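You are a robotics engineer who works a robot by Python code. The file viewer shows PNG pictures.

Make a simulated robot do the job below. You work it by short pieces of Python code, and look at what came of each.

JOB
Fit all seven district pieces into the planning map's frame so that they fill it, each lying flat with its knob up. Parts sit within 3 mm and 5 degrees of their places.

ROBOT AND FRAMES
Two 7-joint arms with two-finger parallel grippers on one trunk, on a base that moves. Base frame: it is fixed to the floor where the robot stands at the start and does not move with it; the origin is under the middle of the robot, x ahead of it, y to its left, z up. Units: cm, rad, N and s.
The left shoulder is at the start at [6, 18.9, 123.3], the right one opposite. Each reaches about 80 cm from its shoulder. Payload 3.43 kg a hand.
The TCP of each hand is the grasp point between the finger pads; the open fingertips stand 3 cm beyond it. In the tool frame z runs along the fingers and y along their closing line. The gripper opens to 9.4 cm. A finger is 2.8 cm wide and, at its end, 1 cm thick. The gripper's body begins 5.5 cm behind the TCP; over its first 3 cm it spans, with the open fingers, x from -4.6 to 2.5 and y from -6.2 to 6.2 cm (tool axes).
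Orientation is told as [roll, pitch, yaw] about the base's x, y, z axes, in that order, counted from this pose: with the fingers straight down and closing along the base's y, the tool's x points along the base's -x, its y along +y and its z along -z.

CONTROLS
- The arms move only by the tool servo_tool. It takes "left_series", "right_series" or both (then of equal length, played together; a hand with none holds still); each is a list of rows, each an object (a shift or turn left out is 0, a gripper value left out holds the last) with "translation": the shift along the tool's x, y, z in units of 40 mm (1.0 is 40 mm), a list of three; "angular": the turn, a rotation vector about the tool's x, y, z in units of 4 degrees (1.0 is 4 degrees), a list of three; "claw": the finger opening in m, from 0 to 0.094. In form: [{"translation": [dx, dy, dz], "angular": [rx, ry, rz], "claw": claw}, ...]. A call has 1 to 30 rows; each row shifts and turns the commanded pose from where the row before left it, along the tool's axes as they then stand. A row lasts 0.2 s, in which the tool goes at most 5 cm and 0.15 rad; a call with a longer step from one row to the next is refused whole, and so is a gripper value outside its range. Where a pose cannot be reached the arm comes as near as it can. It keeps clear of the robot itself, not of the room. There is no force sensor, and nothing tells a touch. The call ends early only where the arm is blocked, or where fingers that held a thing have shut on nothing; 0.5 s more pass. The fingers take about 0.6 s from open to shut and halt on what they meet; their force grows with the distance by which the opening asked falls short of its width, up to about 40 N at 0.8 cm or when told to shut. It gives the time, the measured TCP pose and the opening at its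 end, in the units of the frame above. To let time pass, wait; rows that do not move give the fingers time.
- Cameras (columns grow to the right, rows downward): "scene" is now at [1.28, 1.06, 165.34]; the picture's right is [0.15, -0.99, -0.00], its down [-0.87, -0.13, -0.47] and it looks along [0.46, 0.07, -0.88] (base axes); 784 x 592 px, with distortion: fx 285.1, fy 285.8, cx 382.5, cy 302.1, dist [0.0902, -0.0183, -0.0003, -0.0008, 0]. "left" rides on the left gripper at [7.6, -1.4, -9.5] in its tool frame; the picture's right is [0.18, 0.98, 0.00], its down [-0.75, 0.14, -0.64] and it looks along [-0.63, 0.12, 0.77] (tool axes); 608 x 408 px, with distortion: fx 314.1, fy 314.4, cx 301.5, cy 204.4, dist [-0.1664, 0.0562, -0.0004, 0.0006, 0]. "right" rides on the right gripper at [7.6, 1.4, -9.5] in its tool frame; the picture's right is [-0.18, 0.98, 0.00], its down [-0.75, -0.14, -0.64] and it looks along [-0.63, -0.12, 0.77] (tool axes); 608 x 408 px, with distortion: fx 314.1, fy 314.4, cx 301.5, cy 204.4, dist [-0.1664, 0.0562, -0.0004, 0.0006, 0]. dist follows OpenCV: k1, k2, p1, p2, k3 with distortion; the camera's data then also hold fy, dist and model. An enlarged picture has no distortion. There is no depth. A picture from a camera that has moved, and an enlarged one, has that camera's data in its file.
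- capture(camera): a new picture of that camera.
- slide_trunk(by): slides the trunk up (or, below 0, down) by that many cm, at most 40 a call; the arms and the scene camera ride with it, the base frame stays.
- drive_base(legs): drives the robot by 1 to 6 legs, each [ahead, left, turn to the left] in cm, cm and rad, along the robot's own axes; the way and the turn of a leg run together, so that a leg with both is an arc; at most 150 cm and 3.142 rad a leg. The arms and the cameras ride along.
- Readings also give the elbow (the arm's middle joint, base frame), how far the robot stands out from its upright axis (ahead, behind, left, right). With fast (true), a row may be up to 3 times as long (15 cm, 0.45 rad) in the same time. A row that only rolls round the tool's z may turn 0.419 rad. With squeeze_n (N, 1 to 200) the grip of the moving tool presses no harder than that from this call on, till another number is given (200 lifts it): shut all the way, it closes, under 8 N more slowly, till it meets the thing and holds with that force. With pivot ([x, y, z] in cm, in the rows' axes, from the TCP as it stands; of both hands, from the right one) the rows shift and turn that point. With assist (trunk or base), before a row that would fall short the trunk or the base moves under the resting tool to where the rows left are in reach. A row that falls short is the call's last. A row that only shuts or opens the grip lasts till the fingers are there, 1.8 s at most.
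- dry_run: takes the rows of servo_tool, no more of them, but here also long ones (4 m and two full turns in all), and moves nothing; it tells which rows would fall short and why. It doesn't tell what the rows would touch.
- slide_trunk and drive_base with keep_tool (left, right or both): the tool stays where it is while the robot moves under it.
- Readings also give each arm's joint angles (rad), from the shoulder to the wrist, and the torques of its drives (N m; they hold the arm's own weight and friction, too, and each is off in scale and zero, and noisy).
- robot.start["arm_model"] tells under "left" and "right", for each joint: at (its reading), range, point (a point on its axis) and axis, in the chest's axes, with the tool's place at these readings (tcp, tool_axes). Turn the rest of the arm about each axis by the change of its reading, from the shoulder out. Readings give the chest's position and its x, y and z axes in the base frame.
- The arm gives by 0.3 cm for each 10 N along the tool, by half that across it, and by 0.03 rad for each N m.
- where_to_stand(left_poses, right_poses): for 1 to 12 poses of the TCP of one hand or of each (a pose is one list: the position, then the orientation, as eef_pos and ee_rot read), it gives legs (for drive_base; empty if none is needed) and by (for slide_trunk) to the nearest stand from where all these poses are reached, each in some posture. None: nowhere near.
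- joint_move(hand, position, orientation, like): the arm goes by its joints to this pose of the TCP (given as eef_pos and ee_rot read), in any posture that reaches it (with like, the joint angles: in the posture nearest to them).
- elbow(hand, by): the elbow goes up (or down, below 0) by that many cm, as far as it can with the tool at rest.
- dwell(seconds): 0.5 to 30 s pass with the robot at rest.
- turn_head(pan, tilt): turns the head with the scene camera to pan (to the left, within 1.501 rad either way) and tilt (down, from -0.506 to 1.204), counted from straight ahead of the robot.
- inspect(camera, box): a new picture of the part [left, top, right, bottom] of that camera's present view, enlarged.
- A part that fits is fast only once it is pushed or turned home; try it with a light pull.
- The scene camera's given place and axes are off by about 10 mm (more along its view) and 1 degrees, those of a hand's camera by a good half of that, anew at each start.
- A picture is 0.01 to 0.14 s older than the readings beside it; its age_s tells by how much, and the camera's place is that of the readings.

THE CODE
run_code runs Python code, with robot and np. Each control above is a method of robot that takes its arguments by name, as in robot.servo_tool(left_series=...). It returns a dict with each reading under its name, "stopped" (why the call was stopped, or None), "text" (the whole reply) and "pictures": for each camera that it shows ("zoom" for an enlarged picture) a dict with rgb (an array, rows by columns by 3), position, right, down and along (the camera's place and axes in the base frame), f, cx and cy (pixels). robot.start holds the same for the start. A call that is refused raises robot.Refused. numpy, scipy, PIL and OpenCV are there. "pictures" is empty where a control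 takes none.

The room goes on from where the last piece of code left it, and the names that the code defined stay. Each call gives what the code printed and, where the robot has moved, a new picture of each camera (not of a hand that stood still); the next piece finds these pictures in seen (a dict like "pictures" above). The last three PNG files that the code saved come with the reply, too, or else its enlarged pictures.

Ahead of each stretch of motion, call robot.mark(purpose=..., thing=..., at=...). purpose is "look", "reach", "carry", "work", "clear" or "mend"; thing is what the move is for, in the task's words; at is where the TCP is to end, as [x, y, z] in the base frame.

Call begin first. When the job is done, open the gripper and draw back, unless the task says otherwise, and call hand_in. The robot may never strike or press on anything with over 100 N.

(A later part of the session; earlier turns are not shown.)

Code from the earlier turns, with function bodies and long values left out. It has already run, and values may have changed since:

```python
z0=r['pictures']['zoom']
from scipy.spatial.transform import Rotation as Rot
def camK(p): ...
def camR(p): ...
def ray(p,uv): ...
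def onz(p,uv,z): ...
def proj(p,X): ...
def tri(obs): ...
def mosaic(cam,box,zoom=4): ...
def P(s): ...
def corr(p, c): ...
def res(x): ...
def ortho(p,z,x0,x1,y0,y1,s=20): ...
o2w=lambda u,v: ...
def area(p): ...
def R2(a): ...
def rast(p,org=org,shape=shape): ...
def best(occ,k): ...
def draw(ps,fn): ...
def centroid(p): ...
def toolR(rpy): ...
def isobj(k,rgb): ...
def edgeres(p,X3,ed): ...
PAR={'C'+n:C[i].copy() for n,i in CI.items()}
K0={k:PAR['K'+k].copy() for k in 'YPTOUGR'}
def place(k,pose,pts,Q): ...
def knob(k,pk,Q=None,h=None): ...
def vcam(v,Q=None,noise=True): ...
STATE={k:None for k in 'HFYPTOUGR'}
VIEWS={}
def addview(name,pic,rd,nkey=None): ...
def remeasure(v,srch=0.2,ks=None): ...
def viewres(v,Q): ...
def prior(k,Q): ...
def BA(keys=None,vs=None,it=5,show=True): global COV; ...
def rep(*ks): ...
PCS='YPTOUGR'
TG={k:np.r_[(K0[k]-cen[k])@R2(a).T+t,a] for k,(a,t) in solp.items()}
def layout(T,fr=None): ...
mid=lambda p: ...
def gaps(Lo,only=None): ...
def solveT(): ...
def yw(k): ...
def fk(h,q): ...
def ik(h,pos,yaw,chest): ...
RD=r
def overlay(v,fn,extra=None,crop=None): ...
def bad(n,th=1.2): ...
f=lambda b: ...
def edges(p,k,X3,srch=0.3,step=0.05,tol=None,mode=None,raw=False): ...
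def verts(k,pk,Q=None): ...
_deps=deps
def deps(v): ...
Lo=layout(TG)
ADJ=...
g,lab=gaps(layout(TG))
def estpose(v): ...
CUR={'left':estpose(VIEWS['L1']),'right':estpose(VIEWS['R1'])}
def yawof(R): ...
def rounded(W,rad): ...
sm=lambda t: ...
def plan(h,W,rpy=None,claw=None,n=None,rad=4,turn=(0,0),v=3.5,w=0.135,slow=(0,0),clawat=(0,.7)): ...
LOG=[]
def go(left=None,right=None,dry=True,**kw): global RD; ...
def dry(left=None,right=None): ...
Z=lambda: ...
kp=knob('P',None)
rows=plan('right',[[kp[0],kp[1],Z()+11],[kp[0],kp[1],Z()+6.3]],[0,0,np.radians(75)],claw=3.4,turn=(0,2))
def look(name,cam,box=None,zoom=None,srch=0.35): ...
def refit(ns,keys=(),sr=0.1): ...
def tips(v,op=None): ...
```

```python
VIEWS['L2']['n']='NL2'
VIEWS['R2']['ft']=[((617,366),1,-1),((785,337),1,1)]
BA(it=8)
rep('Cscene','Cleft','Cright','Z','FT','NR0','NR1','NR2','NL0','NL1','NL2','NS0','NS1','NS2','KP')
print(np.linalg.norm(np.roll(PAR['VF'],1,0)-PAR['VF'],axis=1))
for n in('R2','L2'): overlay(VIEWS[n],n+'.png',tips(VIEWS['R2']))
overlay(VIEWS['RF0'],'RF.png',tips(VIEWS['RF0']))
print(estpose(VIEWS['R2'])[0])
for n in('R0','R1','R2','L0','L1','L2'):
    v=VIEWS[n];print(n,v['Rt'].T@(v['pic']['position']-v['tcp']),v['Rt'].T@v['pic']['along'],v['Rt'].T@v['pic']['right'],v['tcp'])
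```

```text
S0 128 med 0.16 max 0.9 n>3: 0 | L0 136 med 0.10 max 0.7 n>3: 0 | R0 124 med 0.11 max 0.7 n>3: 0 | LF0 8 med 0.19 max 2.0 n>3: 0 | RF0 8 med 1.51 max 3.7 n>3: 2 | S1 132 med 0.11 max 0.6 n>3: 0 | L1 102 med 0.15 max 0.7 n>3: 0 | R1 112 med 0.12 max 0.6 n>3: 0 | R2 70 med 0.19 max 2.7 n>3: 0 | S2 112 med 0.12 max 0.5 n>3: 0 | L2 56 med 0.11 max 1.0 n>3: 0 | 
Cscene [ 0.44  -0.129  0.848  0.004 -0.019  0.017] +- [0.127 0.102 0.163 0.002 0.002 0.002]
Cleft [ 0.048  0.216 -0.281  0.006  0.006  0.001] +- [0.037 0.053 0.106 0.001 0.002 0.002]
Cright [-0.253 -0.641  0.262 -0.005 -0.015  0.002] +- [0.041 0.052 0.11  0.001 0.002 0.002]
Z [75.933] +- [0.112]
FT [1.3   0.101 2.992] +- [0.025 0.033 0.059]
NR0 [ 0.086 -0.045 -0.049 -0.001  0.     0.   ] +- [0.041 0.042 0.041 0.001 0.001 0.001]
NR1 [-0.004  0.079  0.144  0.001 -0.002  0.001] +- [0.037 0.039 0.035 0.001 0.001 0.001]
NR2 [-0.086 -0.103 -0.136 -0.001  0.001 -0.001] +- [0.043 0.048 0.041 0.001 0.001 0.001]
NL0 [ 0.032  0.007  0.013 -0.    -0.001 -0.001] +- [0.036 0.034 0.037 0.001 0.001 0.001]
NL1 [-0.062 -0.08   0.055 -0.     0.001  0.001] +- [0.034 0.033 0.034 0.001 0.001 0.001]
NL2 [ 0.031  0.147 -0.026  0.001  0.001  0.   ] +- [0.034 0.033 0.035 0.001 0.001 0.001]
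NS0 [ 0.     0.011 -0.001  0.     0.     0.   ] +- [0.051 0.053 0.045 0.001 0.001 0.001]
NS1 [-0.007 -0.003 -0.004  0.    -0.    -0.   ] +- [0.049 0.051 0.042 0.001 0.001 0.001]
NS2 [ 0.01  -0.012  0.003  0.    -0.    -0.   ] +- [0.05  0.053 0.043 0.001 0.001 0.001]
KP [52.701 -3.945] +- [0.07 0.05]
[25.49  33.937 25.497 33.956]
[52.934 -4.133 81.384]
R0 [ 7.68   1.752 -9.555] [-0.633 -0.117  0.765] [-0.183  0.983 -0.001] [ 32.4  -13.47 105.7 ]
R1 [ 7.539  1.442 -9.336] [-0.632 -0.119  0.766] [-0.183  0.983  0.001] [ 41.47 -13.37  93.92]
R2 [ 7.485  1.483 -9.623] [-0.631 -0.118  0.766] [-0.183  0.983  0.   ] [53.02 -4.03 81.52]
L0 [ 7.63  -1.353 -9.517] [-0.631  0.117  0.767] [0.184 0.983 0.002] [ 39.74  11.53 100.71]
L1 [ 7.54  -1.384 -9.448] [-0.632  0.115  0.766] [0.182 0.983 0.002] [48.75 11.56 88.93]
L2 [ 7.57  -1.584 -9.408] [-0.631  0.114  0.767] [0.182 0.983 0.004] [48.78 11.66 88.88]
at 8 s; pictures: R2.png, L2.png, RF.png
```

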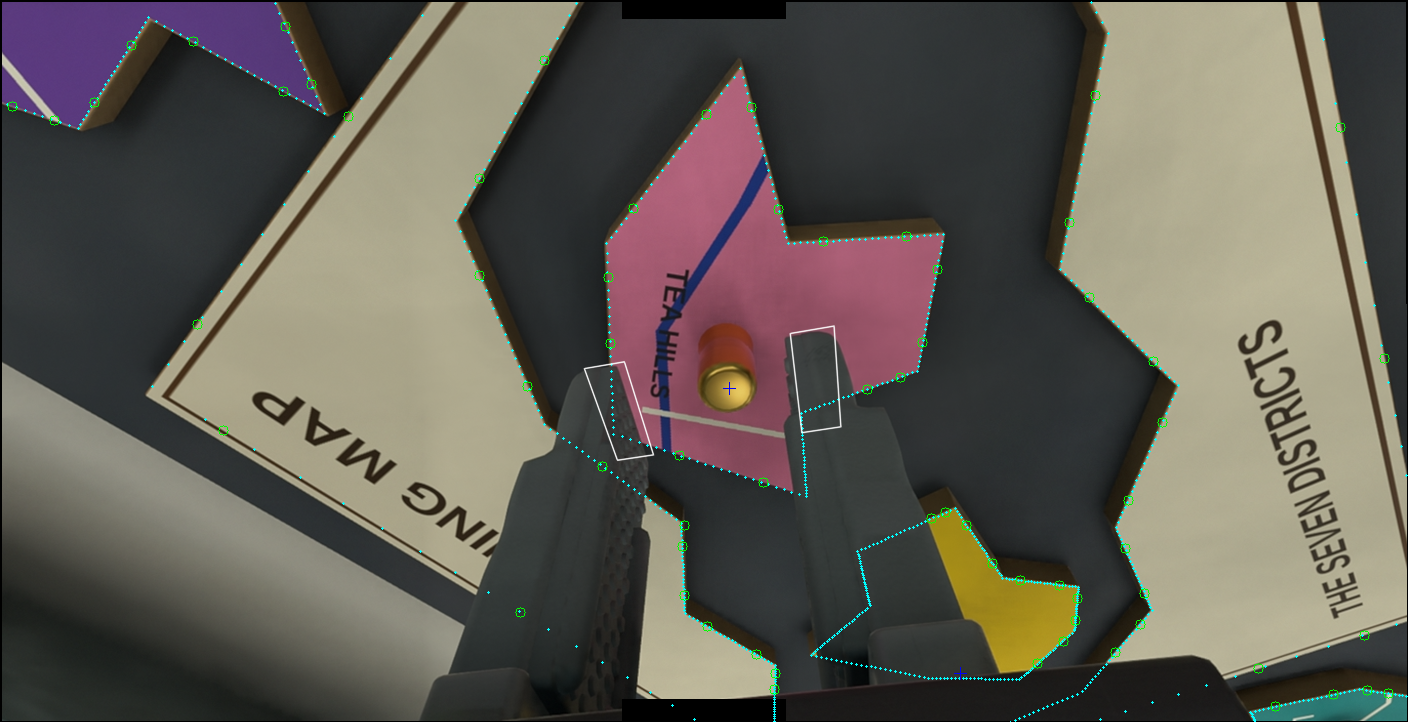

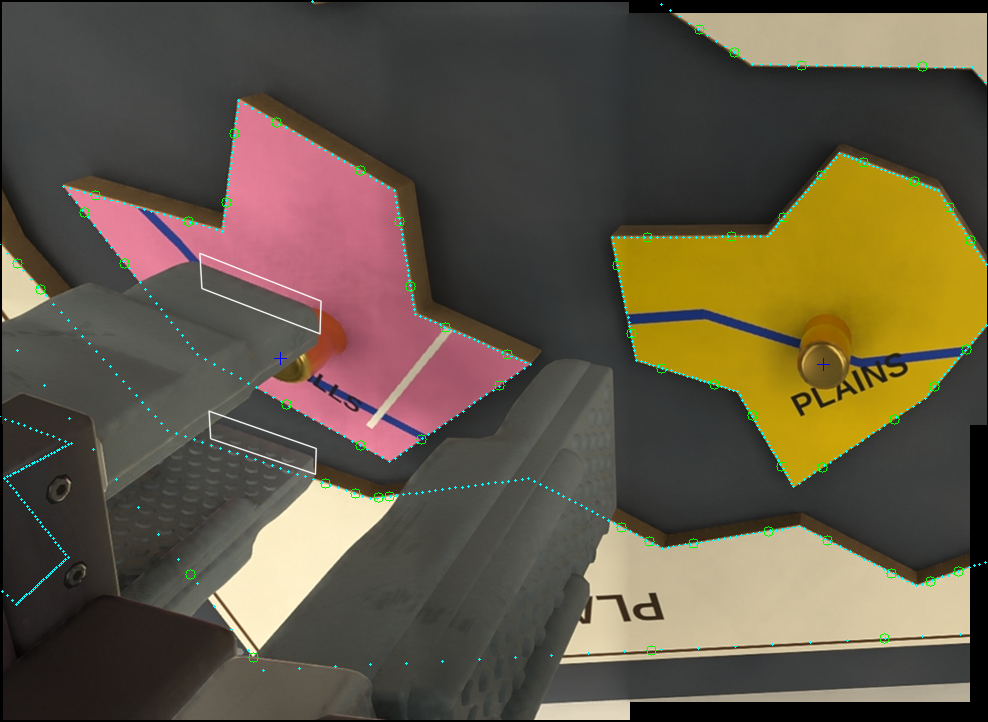

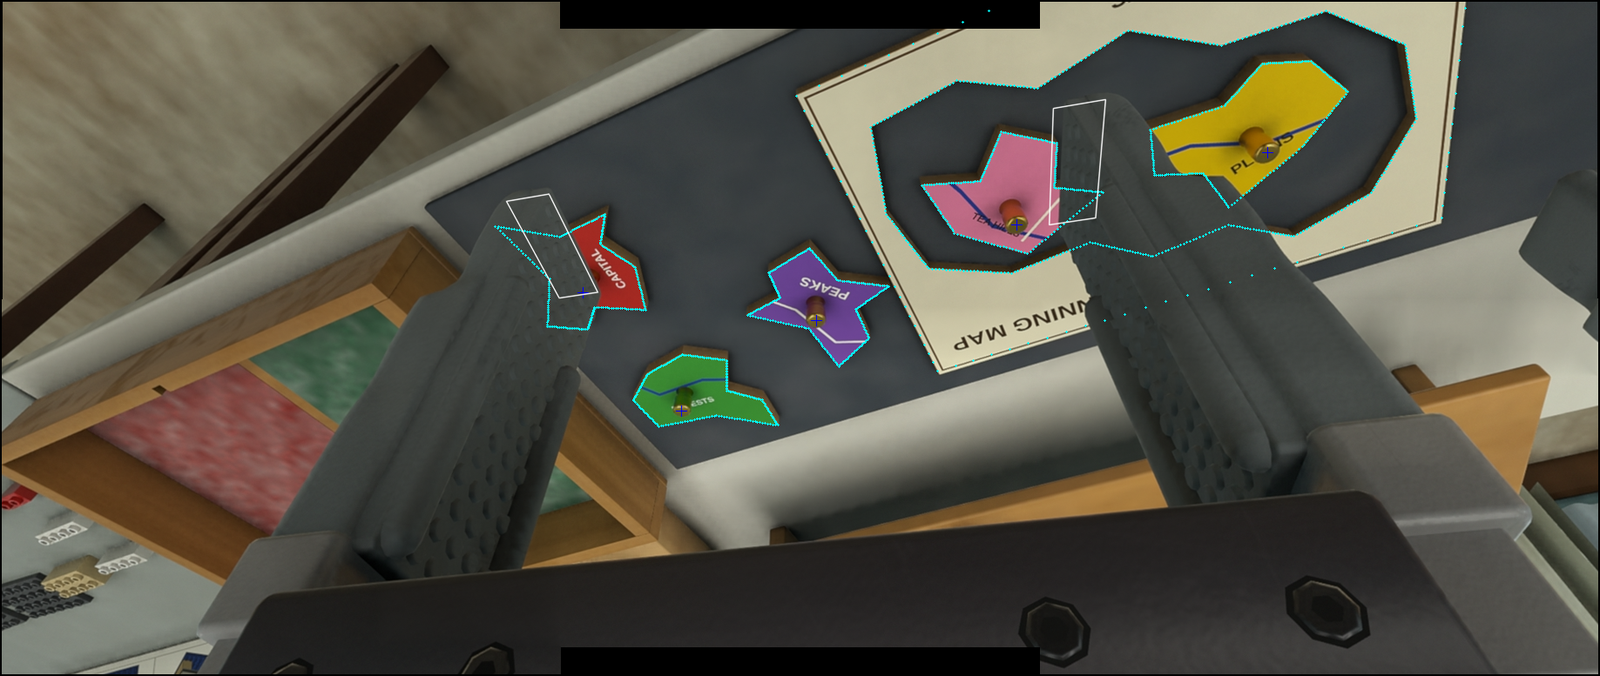

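```python
def mount(h):
    sg=1 if h=='left' else -1
    al=np.array([-.631,.117*sg,.767]);al/=np.linalg.norm(al);ri=np.array([.183*sg,.983,0]);ri-=al*(ri@al);ri/=np.linalg.norm(ri)
    return np.array([7.6,-1.4*sg,-9.5]),np.array([ri,np.cross(al,ri),al])
def rigid(v):
    p=v['pic'];h=p['cam']
    if h=='scene' or v.get('rigid'): return
    o,M=mount(h);Rc=camR(p).T@M
    R=Rot.from_matrix([Rc,v['Rt']]).mean().as_matrix();t=.7*v['tcp']+.3*(p['position']-R@o)
    v.update(tcp=t,Rt=R,rigid=True);p['position']=t+R@o;p['right'],p['down'],p['along']=M@R.T
for v in VIEWS.values(): rigid(v)
_addview=addview
def addview(*a,**k):
    v=_addview(*a,**k);rigid(v);return v
VIEWS['R2']['kn']=P('P 727 389');VIEWS['S2']['kn']=P('U 1091 204;T 166 507;Y 522 280')
BA(it=8)
rep('Cscene','Cleft','Cright','Z','KH','FT','NR0','NR1','NR2','NL0','NL1','NL2','KP')
print(np.linalg.norm(np.roll(PAR['VF'],1,0)-PAR['VF'],axis=1))
for n in('R2','L2'): overlay(VIEWS[n],n+'.png',tips(VIEWS['R2']))
print(estpose(VIEWS['R2'])[0])
```

```text
S0 128 med 0.17 max 0.9 n>3: 0 | L0 136 med 0.10 max 0.8 n>3: 0 | R0 124 med 0.12 max 0.7 n>3: 0 | LF0 8 med 0.23 max 1.3 n>3: 0 | RF0 8 med 0.30 max 0.9 n>3: 0 | S1 132 med 0.11 max 0.6 n>3: 0 | L1 102 med 0.15 max 0.7 n>3: 0 | R1 112 med 0.10 max 0.7 n>3: 0 | R2 72 med 0.21 max 0.8 n>3: 0 | S2 118 med 0.13 max 0.5 n>3: 0 | L2 56 med 0.10 max 0.9 n>3: 0 | 
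Cscene [ 0.53  -0.146  0.997  0.004 -0.02   0.014] +- [0.123 0.101 0.159 0.002 0.002 0.002]
Cleft [ 0.053  0.184 -0.26   0.007  0.007 -0.002] +- [0.036 0.053 0.102 0.001 0.002 0.002]
Cright [-0.07  -0.615  0.324 -0.005 -0.012 -0.   ] +- [0.033 0.049 0.105 0.001 0.002 0.002]
Z [75.967] +- [0.107]
KH [1.903] +- [0.031]
FT [1.315 0.101 2.991] +- [0.023 0.03  0.059]
NR0 [ 0.028  0.036 -0.019 -0.001 -0.     0.   ] +- [0.041 0.042 0.04  0.001 0.001 0.001]
NR1 [-0.005 -0.022  0.043  0.    -0.002  0.   ] +- [0.036 0.038 0.034 0.001 0.001 0.001]
NR2 [ 0.016 -0.034 -0.023 -0.001  0.    -0.001] +- [0.042 0.046 0.04  0.001 0.001 0.001]
NL0 [-0.006  0.04   0.023  0.    -0.001 -0.   ] +- [0.035 0.033 0.037 0.001 0.001 0.001]
NL1 [-0.051 -0.047  0.047 -0.     0.     0.   ] +- [0.033 0.033 0.034 0.001 0.001 0.001]
NL2 [ 0.014  0.032 -0.069  0.     0.001  0.   ] +- [0.034 0.033 0.035 0.001 0.001 0.001]
KP [52.68  -3.843] +- [0.062 0.044]
[25.426 33.863 25.428 33.874]
[53.022 -4.024 81.535]
at 8 s; pictures: R2.png, L2.png
```

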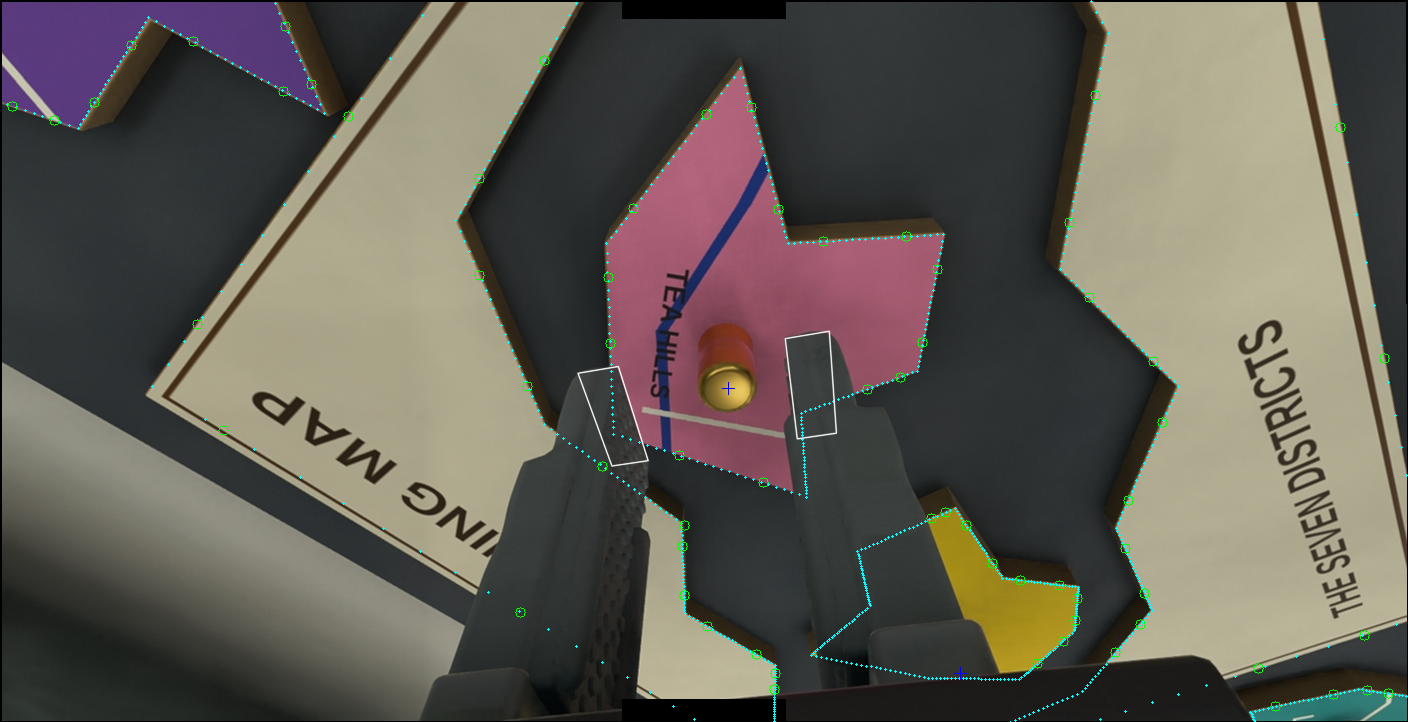

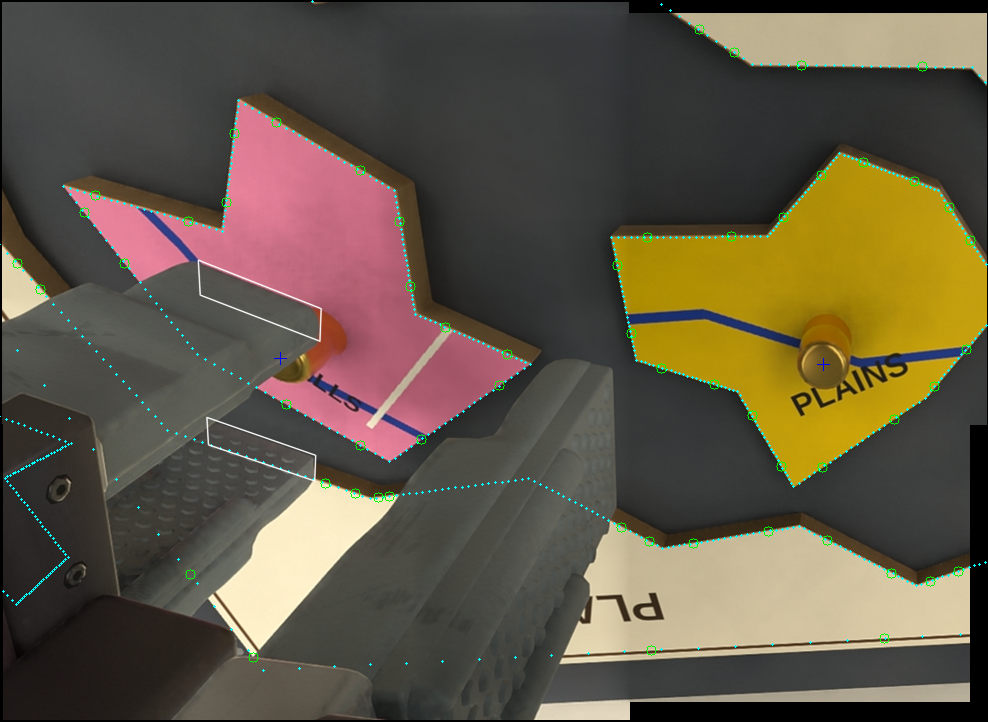

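```python
solveT()
NAME=dict(P='pink district piece (Tea Hills)',Y='yellow district piece (Plains)',T='teal district piece (Lakes)',O='orange district piece (Far West)',U='purple district piece (Peaks)',G='green district piece (Forests)',R='red district piece (Capital)')
def grasp(h,k,vn):
    CUR[h]=estpose(VIEWS[vn]);kp=knob(k,STATE[k]);tg=[kp[0],kp[1],Z()+3.35]
    robot.mark(purpose='reach',thing=NAME[k],at=[float(a) for a in tg])
    rows=plan(h,[tg],[0,0,yawof(CUR[h][1])[2]],n=4)+[dict(claw=0.0)]
    go(**{h:rows},squeeze_n=20)
grasp('right','P','R2')
STATE['P']='pP3';PAR['pP3']=np.r_[K0['P'],0,0,0,0.]
look('R3','right');refit(['R3'],['pP3']);rep('pP3','NR3');print(K0['P'])
def inhand(vn,k):
    v=VIEWS[vn];p,R=estpose(v);print('tool',p,yawof(R),'knob foot in tool',R.T@(knob(k,v['state'][k],h=0)-p),'top',R.T@(knob(k,v['state'][k])-p),'rel yaw',PAR[v['state'][k]][2]-yawof(R)[2])
inhand('R3','P');overlay(VIEWS['R3'],'v.png')
```

```text
gap frame, pieces [0.165 0.166] rms 0.013020278680304769
right 5 aim [52.68  -3.843 79.317] [0.    0.    1.312] got [52.59, -3.97, 79.46] [-0.004, -0.001, 1.312] open 1.28 t 10.1 chest z 111.35
R3 50 med 0.21 max 1.0 n>3: 0 | 
pP3 [52.628 -3.654  0.001 -0.014  0.    -0.001] +- [0.007 0.009 0.002 0.021 0.005 0.004]
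NR3 [-0.069  0.114 -0.091 -0.002  0.006  0.001] +- [0.005 0.005 0.004 0.    0.001 0.   ]
[52.778 -3.702]
tool [52.544 -3.837 79.352] [0.    0.003 1.313] knob foot in tool [-0.047  0.024  3.398] top [-0.041  0.025  1.496] rel yaw -1.311845142615374
at 10 s; pictures: scene, right, v.png
```

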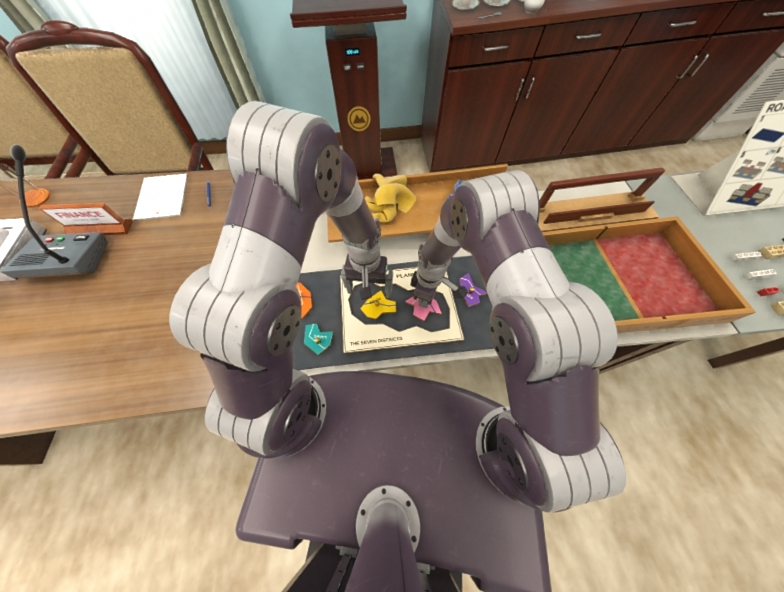

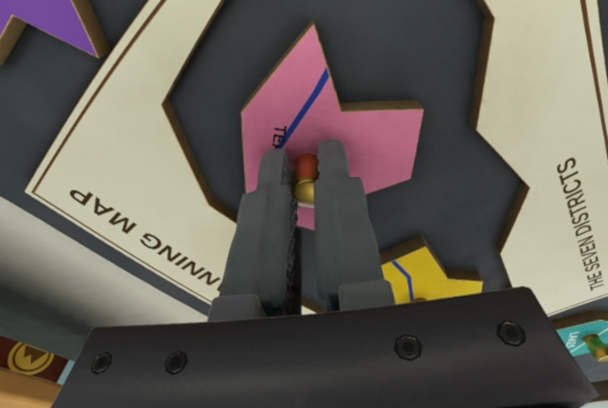

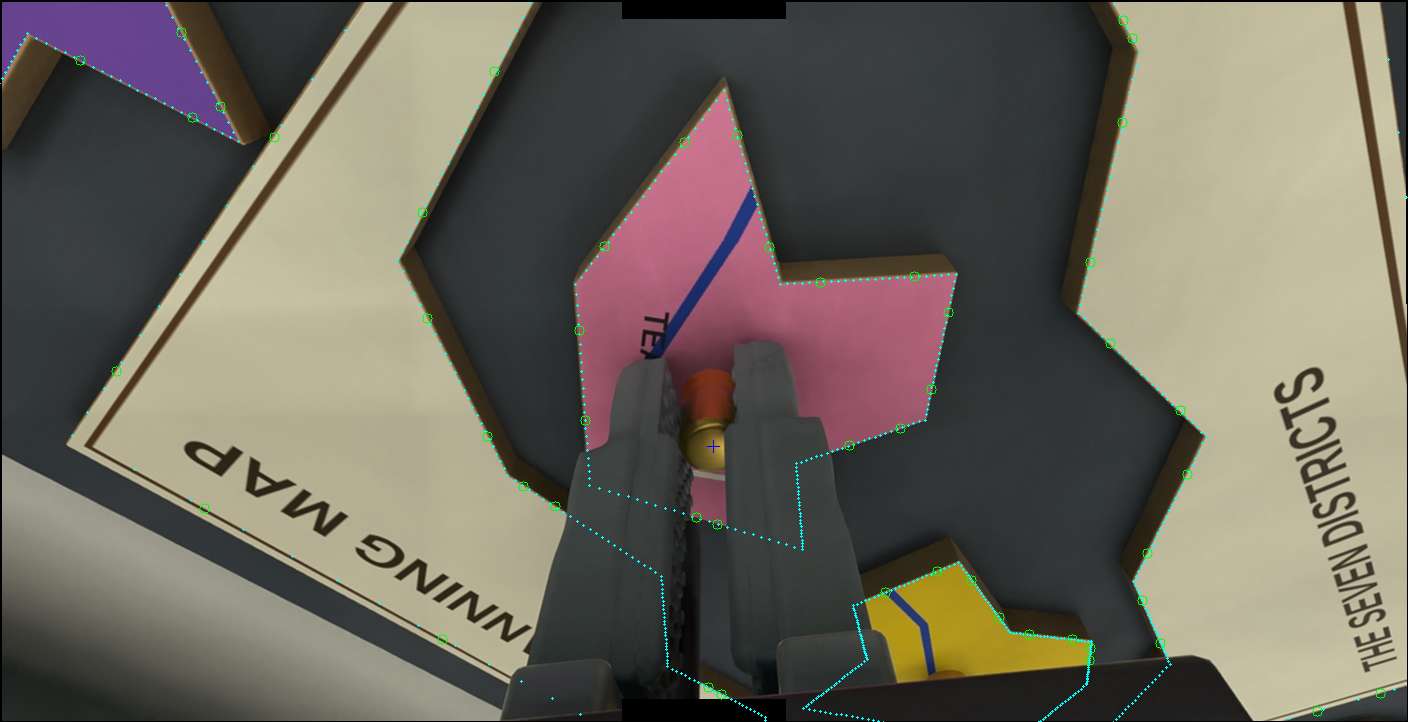

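```python
def pose6(k,pose):
    pose=np.r_[pose,np.zeros(6-len(pose))]
    R=Rot.from_rotvec([pose[4],pose[5],0]).as_matrix()@Rot.from_euler('z',pose[2]).as_matrix()
    return np.array([pose[0],pose[1],Z()+pose[3]]),R
def toolfor(vn,k,pose,level=False):
    v=VIEWS[vn];p,R=estpose(v);cur=PAR[v['state'][k]].copy()
    c,Rc=pose6(k,cur);d,Rd=pose6(k,pose)
    Rn=Rd@Rc.T@R
    if not level: Rn=toolR([0,0,yawof(Rn)[2]])
    return d+Rn@R.T@(p-c),yawof(Rn)
def carry(h,k,vn,off=(0,0),lift=4.5,dz=1.4,via=None,turn=(2,1)):
    CUR[h]=estpose(VIEWS[vn]);p0=CUR[h][0]
    t,e=toolfor(vn,k,np.r_[TG[k]+[*off,0],dz]);zl=t[2]-dz+lift
    rows=plan(h,[[p0[0],p0[1],zl]]+(via or [])+[[t[0],t[1],zl],t],e,turn=turn,rad=2,slow=(2,2),w=0.14)
    robot.mark(purpose='carry',thing=NAME[k],at=[float(t[0]),float(t[1]),float(t[2]-dz)])
    return rows
rows=carry('right','P','R3',off=(.08,.08),lift=2.6,dz=1.3,turn=(1.6,.3));dry(right=rows);go(right=rows)
def heldlook(name,h,k,prev):
    v0=VIEWS[prev];p,R=estpose(v0);c,Rc=pose6(k,PAR[v0['state'][k]])
    p1,R1_=np.array(RD[h+'_eef_pos']),toolR(RD[h+'_ee_rot'])
    c1=p1+R1_@R.T@(c-p);Rn=R1_@R.T@Rc;key='p'+k+name
    PAR[key]=np.r_[c1[:2],np.arctan2(Rn[1,0],Rn[0,0]),c1[2]-Z(),0,0];STATE[k]=key
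    look(name,h);refit([name],[key]);report(name,k)
wrap=lambda a:(a+np.pi)%(2*np.pi)-np.pi
PLACED=[]
def curlayout(extra=()): return {'H':verts('H',STATE['H'])[:,:2],**{k:verts(k,STATE[k])[:,:2] for k in list(PLACED)+list(extra)}}
def report(name,k):
    key=STATE[k];q=PAR[key];inhand(name,k)
    print('off target mm',(q[:2]-TG[k][:2])*10,'deg',np.degrees(wrap(q[2]-TG[k][2])).round(2),'dz,tilt',q[3:],'sd',COV.get(key))
    g,lab=gaps(curlayout(k),k);print('clear mm:','; '.join(f'{l} {a*10-.62:.1f} {b*10-.62:.1f}' for l,(a,b) in zip(lab,g)))
heldlook('R4','right','P','R3');overlay(VIEWS['R4'],'v.png')
```

```text
every row is in reach
right 21 aim [47.334 -7.838 80.665] [ 0.     0.    -0.958] got [47.49, -7.93, 80.64] [-0.001, 0.001, -0.955] open 1.28 t 14.6 chest z 111.34
R4 36 med 0.18 max 0.6 n>3: 0 | 
tool [47.402 -7.956 80.71 ] [-0.002  0.003 -0.958] knob foot in tool [-0.046  0.024  3.411] top [-0.043  0.017  1.508] rel yaw -1.3126655958088362
off target mm [ 1.36  -0.333] deg -0.03 dz,tilt [ 1.332  0.002 -0.   ] sd [0.009 0.017 0.002 0.024 0.003 0.005]
clear mm: H0-P6 2.2 2.4; H1-P7 2.4 2.5; H15-P5 0.4 0.5
at 15 s; pictures: scene, right, v.png
```

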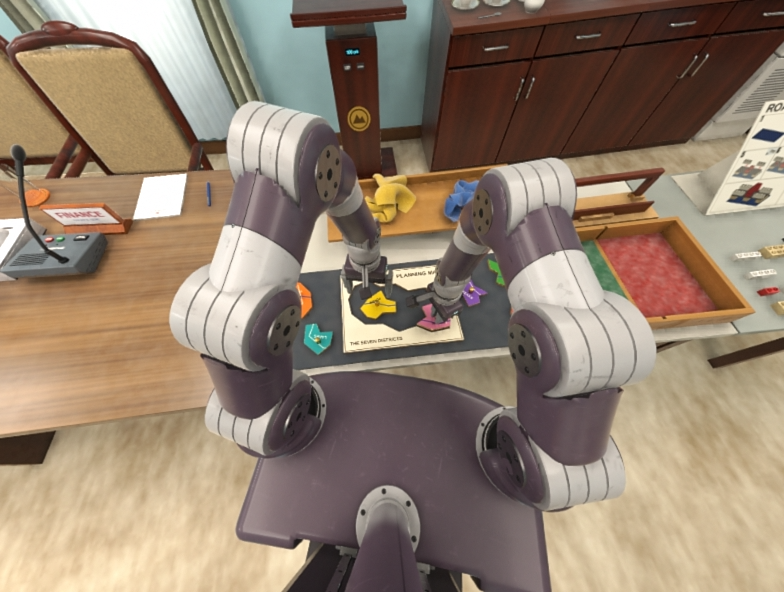

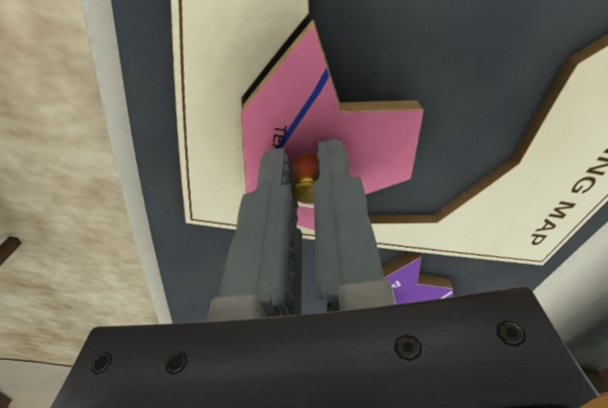

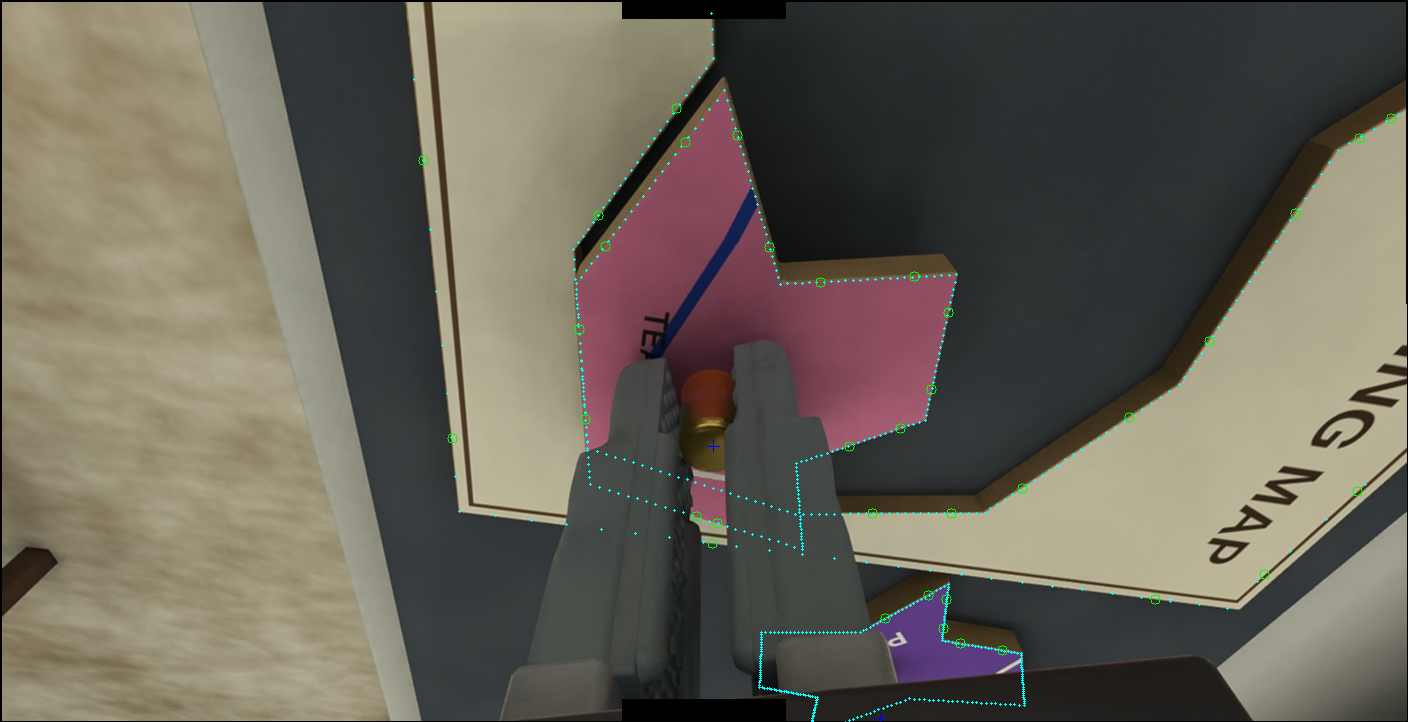

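```python
def lower(h,k,vn,off=(0,0,0),off2=None,dz=-0.02,dzmid=None):
    CUR[h]=estpose(VIEWS[vn]);q=PAR[VIEWS[vn]['state'][k]]
    dzmid=dzmid if dzmid is not None else q[3]-0.2
    t1,e=toolfor(vn,k,np.r_[TG[k]+off,dzmid]);t2,e2=toolfor(vn,k,np.r_[TG[k]+(off if off2 is None else off2),dz])
    robot.mark(purpose='carry',thing=NAME[k],at=[float(a) for a in t2])
    p0,R0_=CUR[h];W=[t1]+[np.r_[t1[:2]+g*(t2[:2]-t1[:2]),t1[2]+f*(t2[2]-t1[2])] for f,g in((.25,0),(.55,0),(.85,.6),(1,1))]
    rows=[];R=R0_;p=p0
    for w in W:
        Rn=toolR(e);rows.append(dict(translation=(R.T@(w-p)/4).tolist(),angular=(np.degrees(Rot.from_matrix(R.T@Rn).as_rotvec())/4).tolist()));p,R=w,Rn
    go(**{h:rows})
lower('right','P','R4',off=(.06,.04,0),off2=(-.02,0,0))
heldlook('R5','right','P','R4');overlay(VIEWS['R5'],'v.png')
```

```text
right 5 aim [47.235 -7.92  79.358] [ 0.     0.    -0.958] got [47.18, -7.91, 79.39] [0.007, -0.002, -0.957] open 1.28 t 15.8 chest z 111.35
R5 36 med 0.22 max 1.2 n>3: 0 | 
tool [47.238 -7.931 79.418] [ 0.004 -0.    -0.957] knob foot in tool [-0.046  0.024  3.41 ] top [-0.043  0.017  1.508] rel yaw -1.312753658193622
off target mm [-0.04  -0.033] deg 0.01 dz,tilt [ 0.041  0.003 -0.007] sd [0.008 0.012 0.002 0.023 0.003 0.005]
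clear mm: H0-P6 1.0 1.2; H1-P7 1.0 1.0; H15-P5 0.8 0.9
at 16 s; pictures: scene, right, v.png
```

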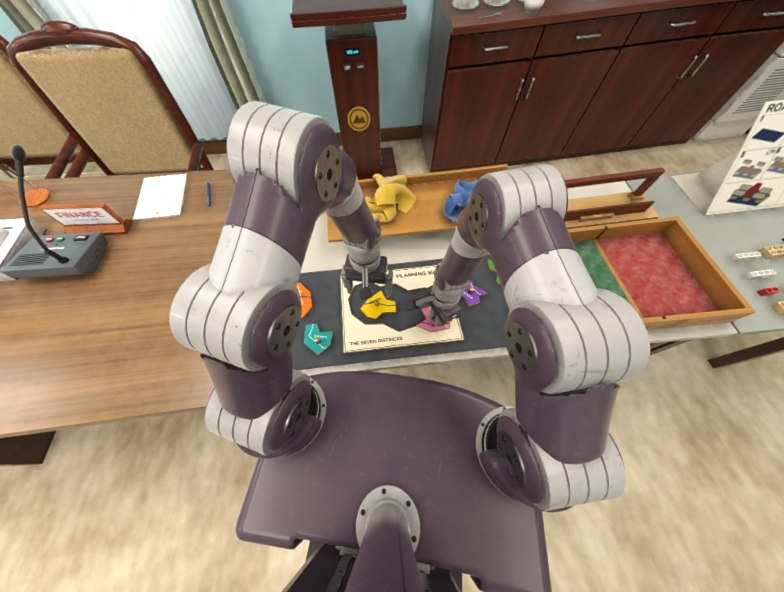

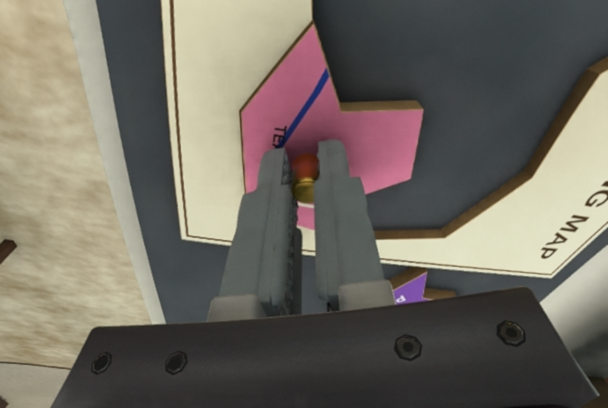

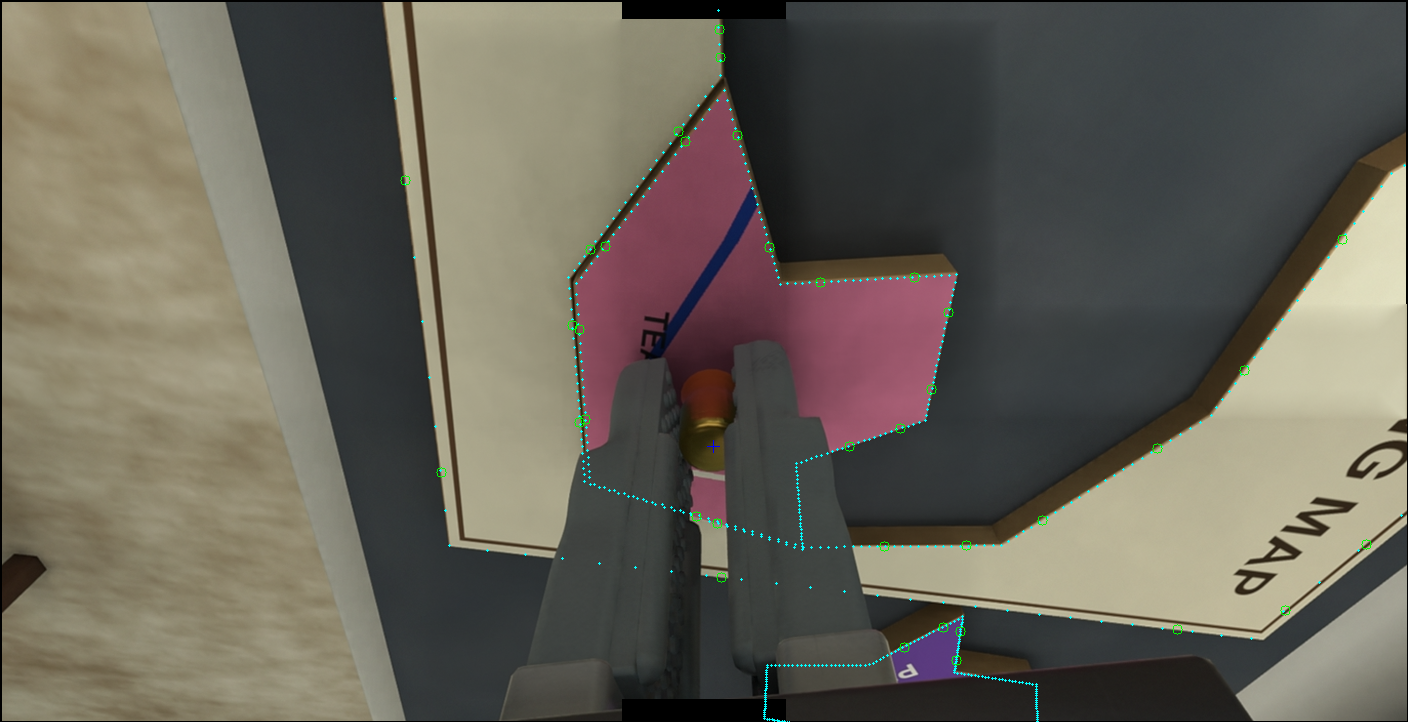

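```python
a=robot.inspect(camera='scene',box=[320,150,600,330])['pictures']['zoom']
cz0=corr(z0,PAR['Cscene']);cRF=vcam(VIEWS['RF0'])
print('tray left corner',tri([(cz0,(167,103)),(cRF,(1779,432))]))
for z in(80,83,86): print(z,onz(cz0,[(167,103),(674,53)],z))
print('box',onz(cz0,[(678,18),(735,195)],80))
```

```text
tray left corner (array([67.221, 28.163, 82.8  ]), [array([-0.5,  0.8]), array([-1. ,  1.9])])
80 [[ 69.591  29.073  80.   ]
 [ 85.609 -32.733  80.   ]]
83 [[ 67.19   28.063  83.   ]
 [ 82.64  -31.549  83.   ]]
86 [[ 64.789  27.053  86.   ]
 [ 79.671 -30.365  86.   ]]
box [[ 91.716 -33.539  80.   ]
 [ 64.752 -38.462  80.   ]]
at 16 s; pictures: 138_zoom.png
```

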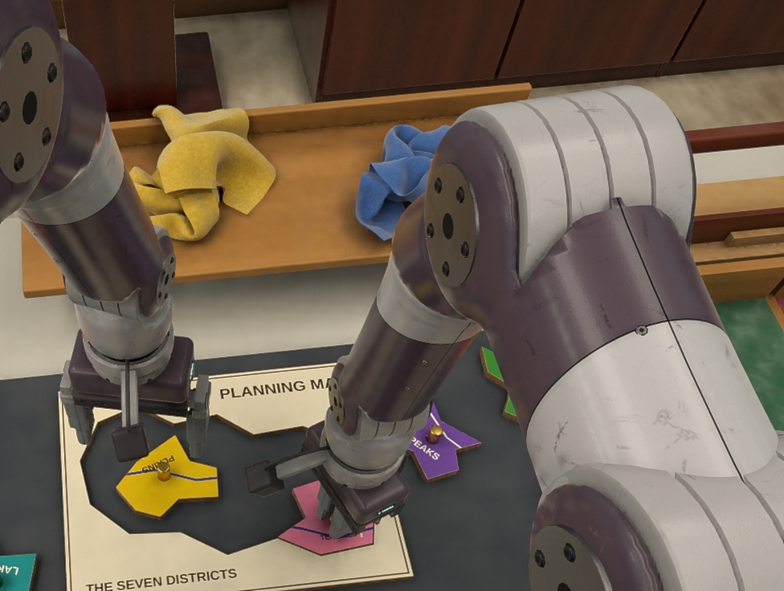

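```python
def pad(a,b):
    n=max(len(a),len(b));z=dict(translation=[0,0,0]);return a+[z]*(n-len(a)),b+[z]*(n-len(b))
def release(h,k,vn):
    CUR[h]=estpose(VIEWS[vn]);p=CUR[h][0]
    robot.mark(purpose='clear',thing=NAME[k],at=[float(p[0]),float(p[1]),float(p[2]+6)])
    go(**{h:[dict(claw=0.032)]})
    key='f'+k;PAR[key]=PAR[STATE[k]][:3].copy();STATE[k]=key
    if k not in PLACED: PLACED.append(k)
def tohover(h,k,yaw,zt=9,zh=6.5,n=None,via=None):
    p=CUR[h][0];kp=knob(k,STATE[k])
    return plan(h,[[p[0],p[1],Z()+zt]]+(via or [])+[[kp[0],kp[1],Z()+zt],[kp[0],kp[1],Z()+zh]],[0,0,np.radians(yaw)],turn=(3,.5),rad=2.5,slow=(2.5,1),n=n,w=.14)
def togrip(h,k,yaw=None):
    p=CUR[h][0];kp=knob(k,STATE[k]);e=[0,0,np.radians(yaw) if yaw is not None else yawof(CUR[h][1])[2]]
    W=[[kp[0],kp[1],Z()+3.35]]
    if p[2]>Z()+8: W=[[kp[0],kp[1],Z()+7]]+W
    robot.mark(purpose='reach',thing=NAME[k],at=[float(a) for a in W[-1]])
    return plan(h,W,e,claw=3.2 if RD[h+'_opening']>4 else None,turn=(0,1.5),slow=(0,3),v=2.5)
def gripnow(h,k,name):
    go(**{h:[dict(claw=0.0)]},squeeze_n=20)
    key='p'+k+name;PAR[key]=np.r_[K0[k],0,0,0,0.];STATE[k]=key
    look(name,h);v=VIEWS[name]
    refit([name],[key]+['f'+j for j in PLACED[-1:] if len(v['ed'][j])>3]);inhand(name,k);print(PAR[key]-np.r_[K0[k],0,0,0,0],COV[key]);overlay(v,'v.png')
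release('right','P','R5')
a,b=pad(togrip('left','Y',-80),tohover('right','G',-82));dry(a,b);go(a,b)
gripnow('left','Y','L6')
look('R6','right');look('S6','scene');refit(['R6','S6','L6'],['fP',STATE['Y']]);print(PAR['fP']-TG['P'])
```

```text
right 1 aim [47.238 -7.931 79.418] [ 0.004 -0.    -0.957] got [47.24, -8.0, 79.29] [0.005, 0.0, -0.957] open 3.18 t 16.4 chest z 111.34
every row is in reach
left 15 aim [50.183 10.155 79.317] [-0.     0.    -1.396] got [50.31, 10.32, 79.32] [0.003, 0.002, -1.396] open 3.18 t 20.5 chest z 111.35
right 15 aim [ 65.912 -29.398  82.467] [ 0.     0.    -1.431] got [65.84, -29.5, 82.5] [0.0, -0.002, -1.434] open 3.18 t 20.5 chest z 111.35
left 1 aim [50.183 10.155 79.317] [-0.     0.    -1.396] got [50.27, 10.37, 79.29] [0.001, -0.001, -1.398] open 1.3 t 21.7 chest z 111.35
L6 36 med 0.18 max 0.9 n>3: 0 | 
tool [50.235 10.176 79.342] [ 0.002 -0.001 -1.397] knob foot in tool [-0.022 -0.066  3.304] top [-0.05  -0.058  1.401] rel yaw 1.3975411567569525
[-0.002 -0.016  0.     0.073  0.013  0.004] [0.006 0.011 0.002 0.022 0.007 0.003]
L6 36 med 0.27 max 1.4 n>3: 0 | R6 38 med 0.36 max 1.4 n>3: 0 | S6 96 med 0.20 max 0.8 n>3: 0 | 
[ 0.005  0.025 -6.283]
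at 22 s; pictures: scene, right, left, v.png
```

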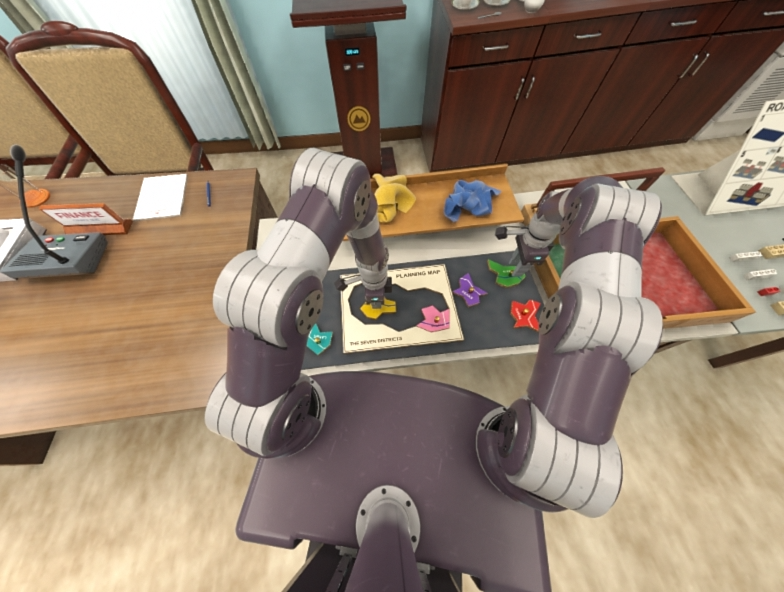

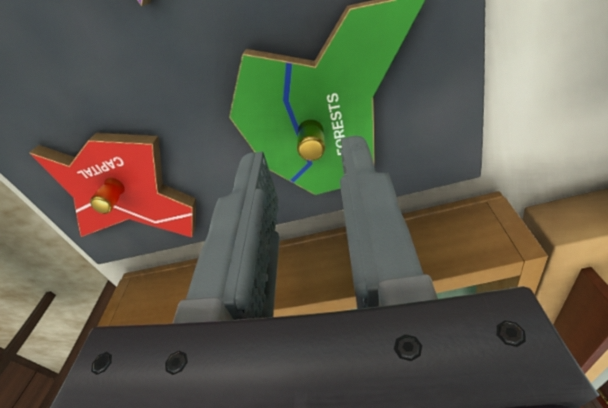

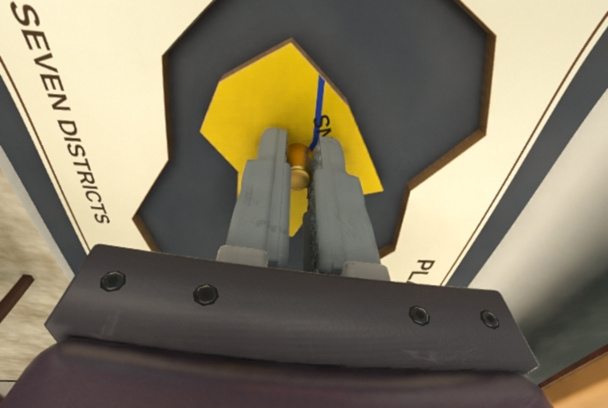

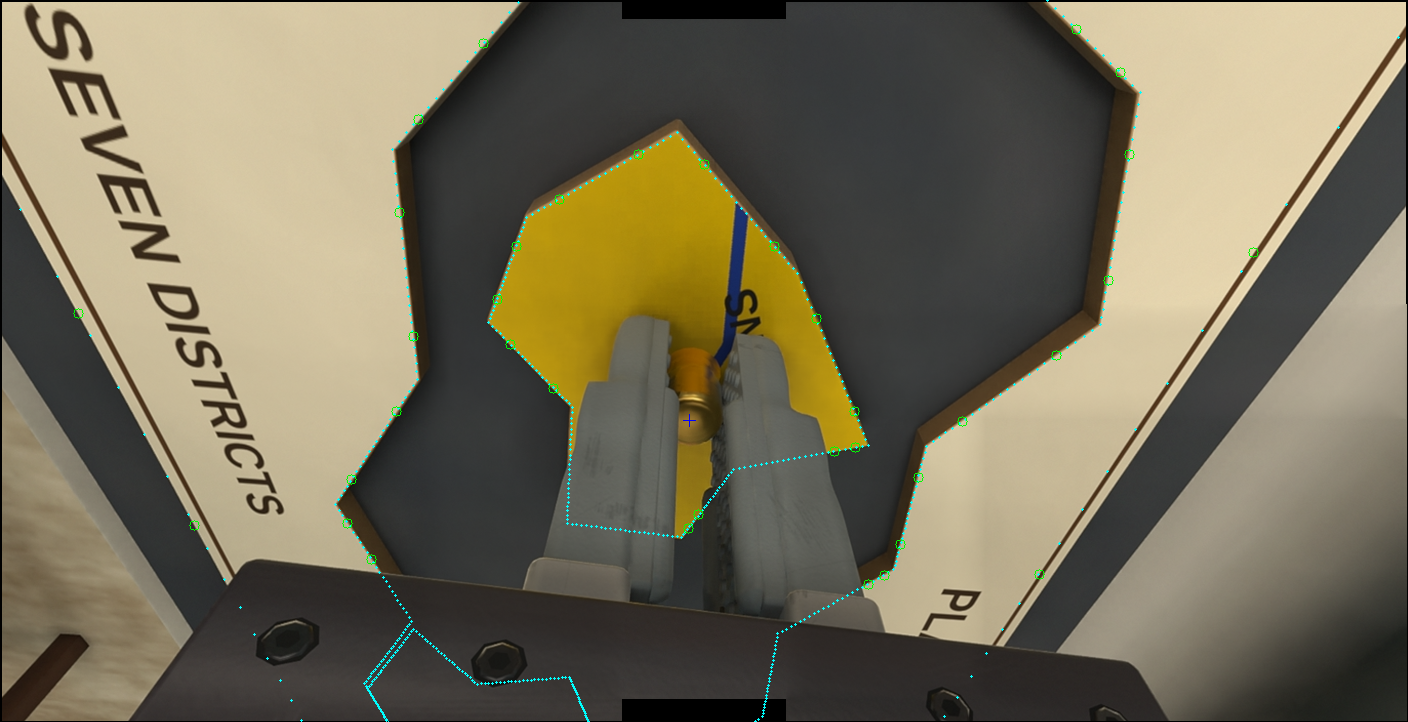

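```python
FLAT={'pP3',STATE['Y']}
_prior=prior
def prior(k,Q):
    if k in FLAT: return Q[k][3:]/[.003,.0007,.0007]
    return _prior(k,Q)
def gripnow(h,k,name):
    go(**{h:[dict(claw=0.0)]},squeeze_n=20)
    key='p'+k+name;PAR[key]=np.r_[K0[k],0,0,0,0.];STATE[k]=key;FLAT.add(key)
    look(name,h);v=VIEWS[name];v['sig']=0.3
    refit([name],[key]);inhand(name,k);print(PAR[key]-np.r_[K0[k],0,0,0,0]);overlay(v,'v.png')
VIEWS['L6']['sig']=0.3;VIEWS['L6']['kn']=P('Y 694 421')
BA(it=4,show=False);solveT();rep('Cleft','Cright','Z');print(PAR['fP']-TG['P']);inhand('L6','Y')
rows=carry('left','Y','L6',off=(.08,.08),lift=3.6,dz=1.4,turn=(1.8,.3));dry(left=rows);go(left=rows)
heldlook('L7','left','Y','L6');overlay(VIEWS['L7'],'v.png')
```

```text
gap frame, pieces [0.168 0.167] rms 0.012102343371440845
Cleft [ 0.04   0.185 -0.146  0.007  0.008 -0.002] +- [0.031 0.05  0.075 0.001 0.001 0.001]
Cright [-0.087 -0.612  0.452 -0.004 -0.011 -0.   ] +- [0.023 0.047 0.068 0.001 0.001 0.001]
Z [75.845] +- [0.08]
[ 0.001  0.021 -6.282]
tool [50.284 10.281 79.316] [ 0.001 -0.002 -1.397] knob foot in tool [-0.128 -0.037  3.469] top [-0.132 -0.035  1.562] rel yaw 1.3983880300029559
every row is in reach
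left 25 aim [47.253  0.332 80.714] [-0.     0.     1.403] got [47.16, 0.33, 80.6] [0.002, 0.002, 1.402] open 1.3 t 27.0 chest z 111.35
L7 40 med 0.19 max 1.2 n>3: 0 | 
tool [47.21   0.161 80.703] [0.001 0.001 1.402] knob foot in tool [-0.119 -0.035  3.434] top [-0.136 -0.03   1.527] rel yaw 1.3973809952818699
off target mm [ 0.28  -1.016] deg -0.13 dz,tilt [ 1.426 -0.01   0.   ] sd [0.007 0.01  0.002 0.023 0.006 0.004]
clear mm: H2-Y5 0.8 0.8; P0-Y4 0.4 0.5; P1-Y3 -0.3 -0.2
at 27 s; pictures: scene, left, v.png
```

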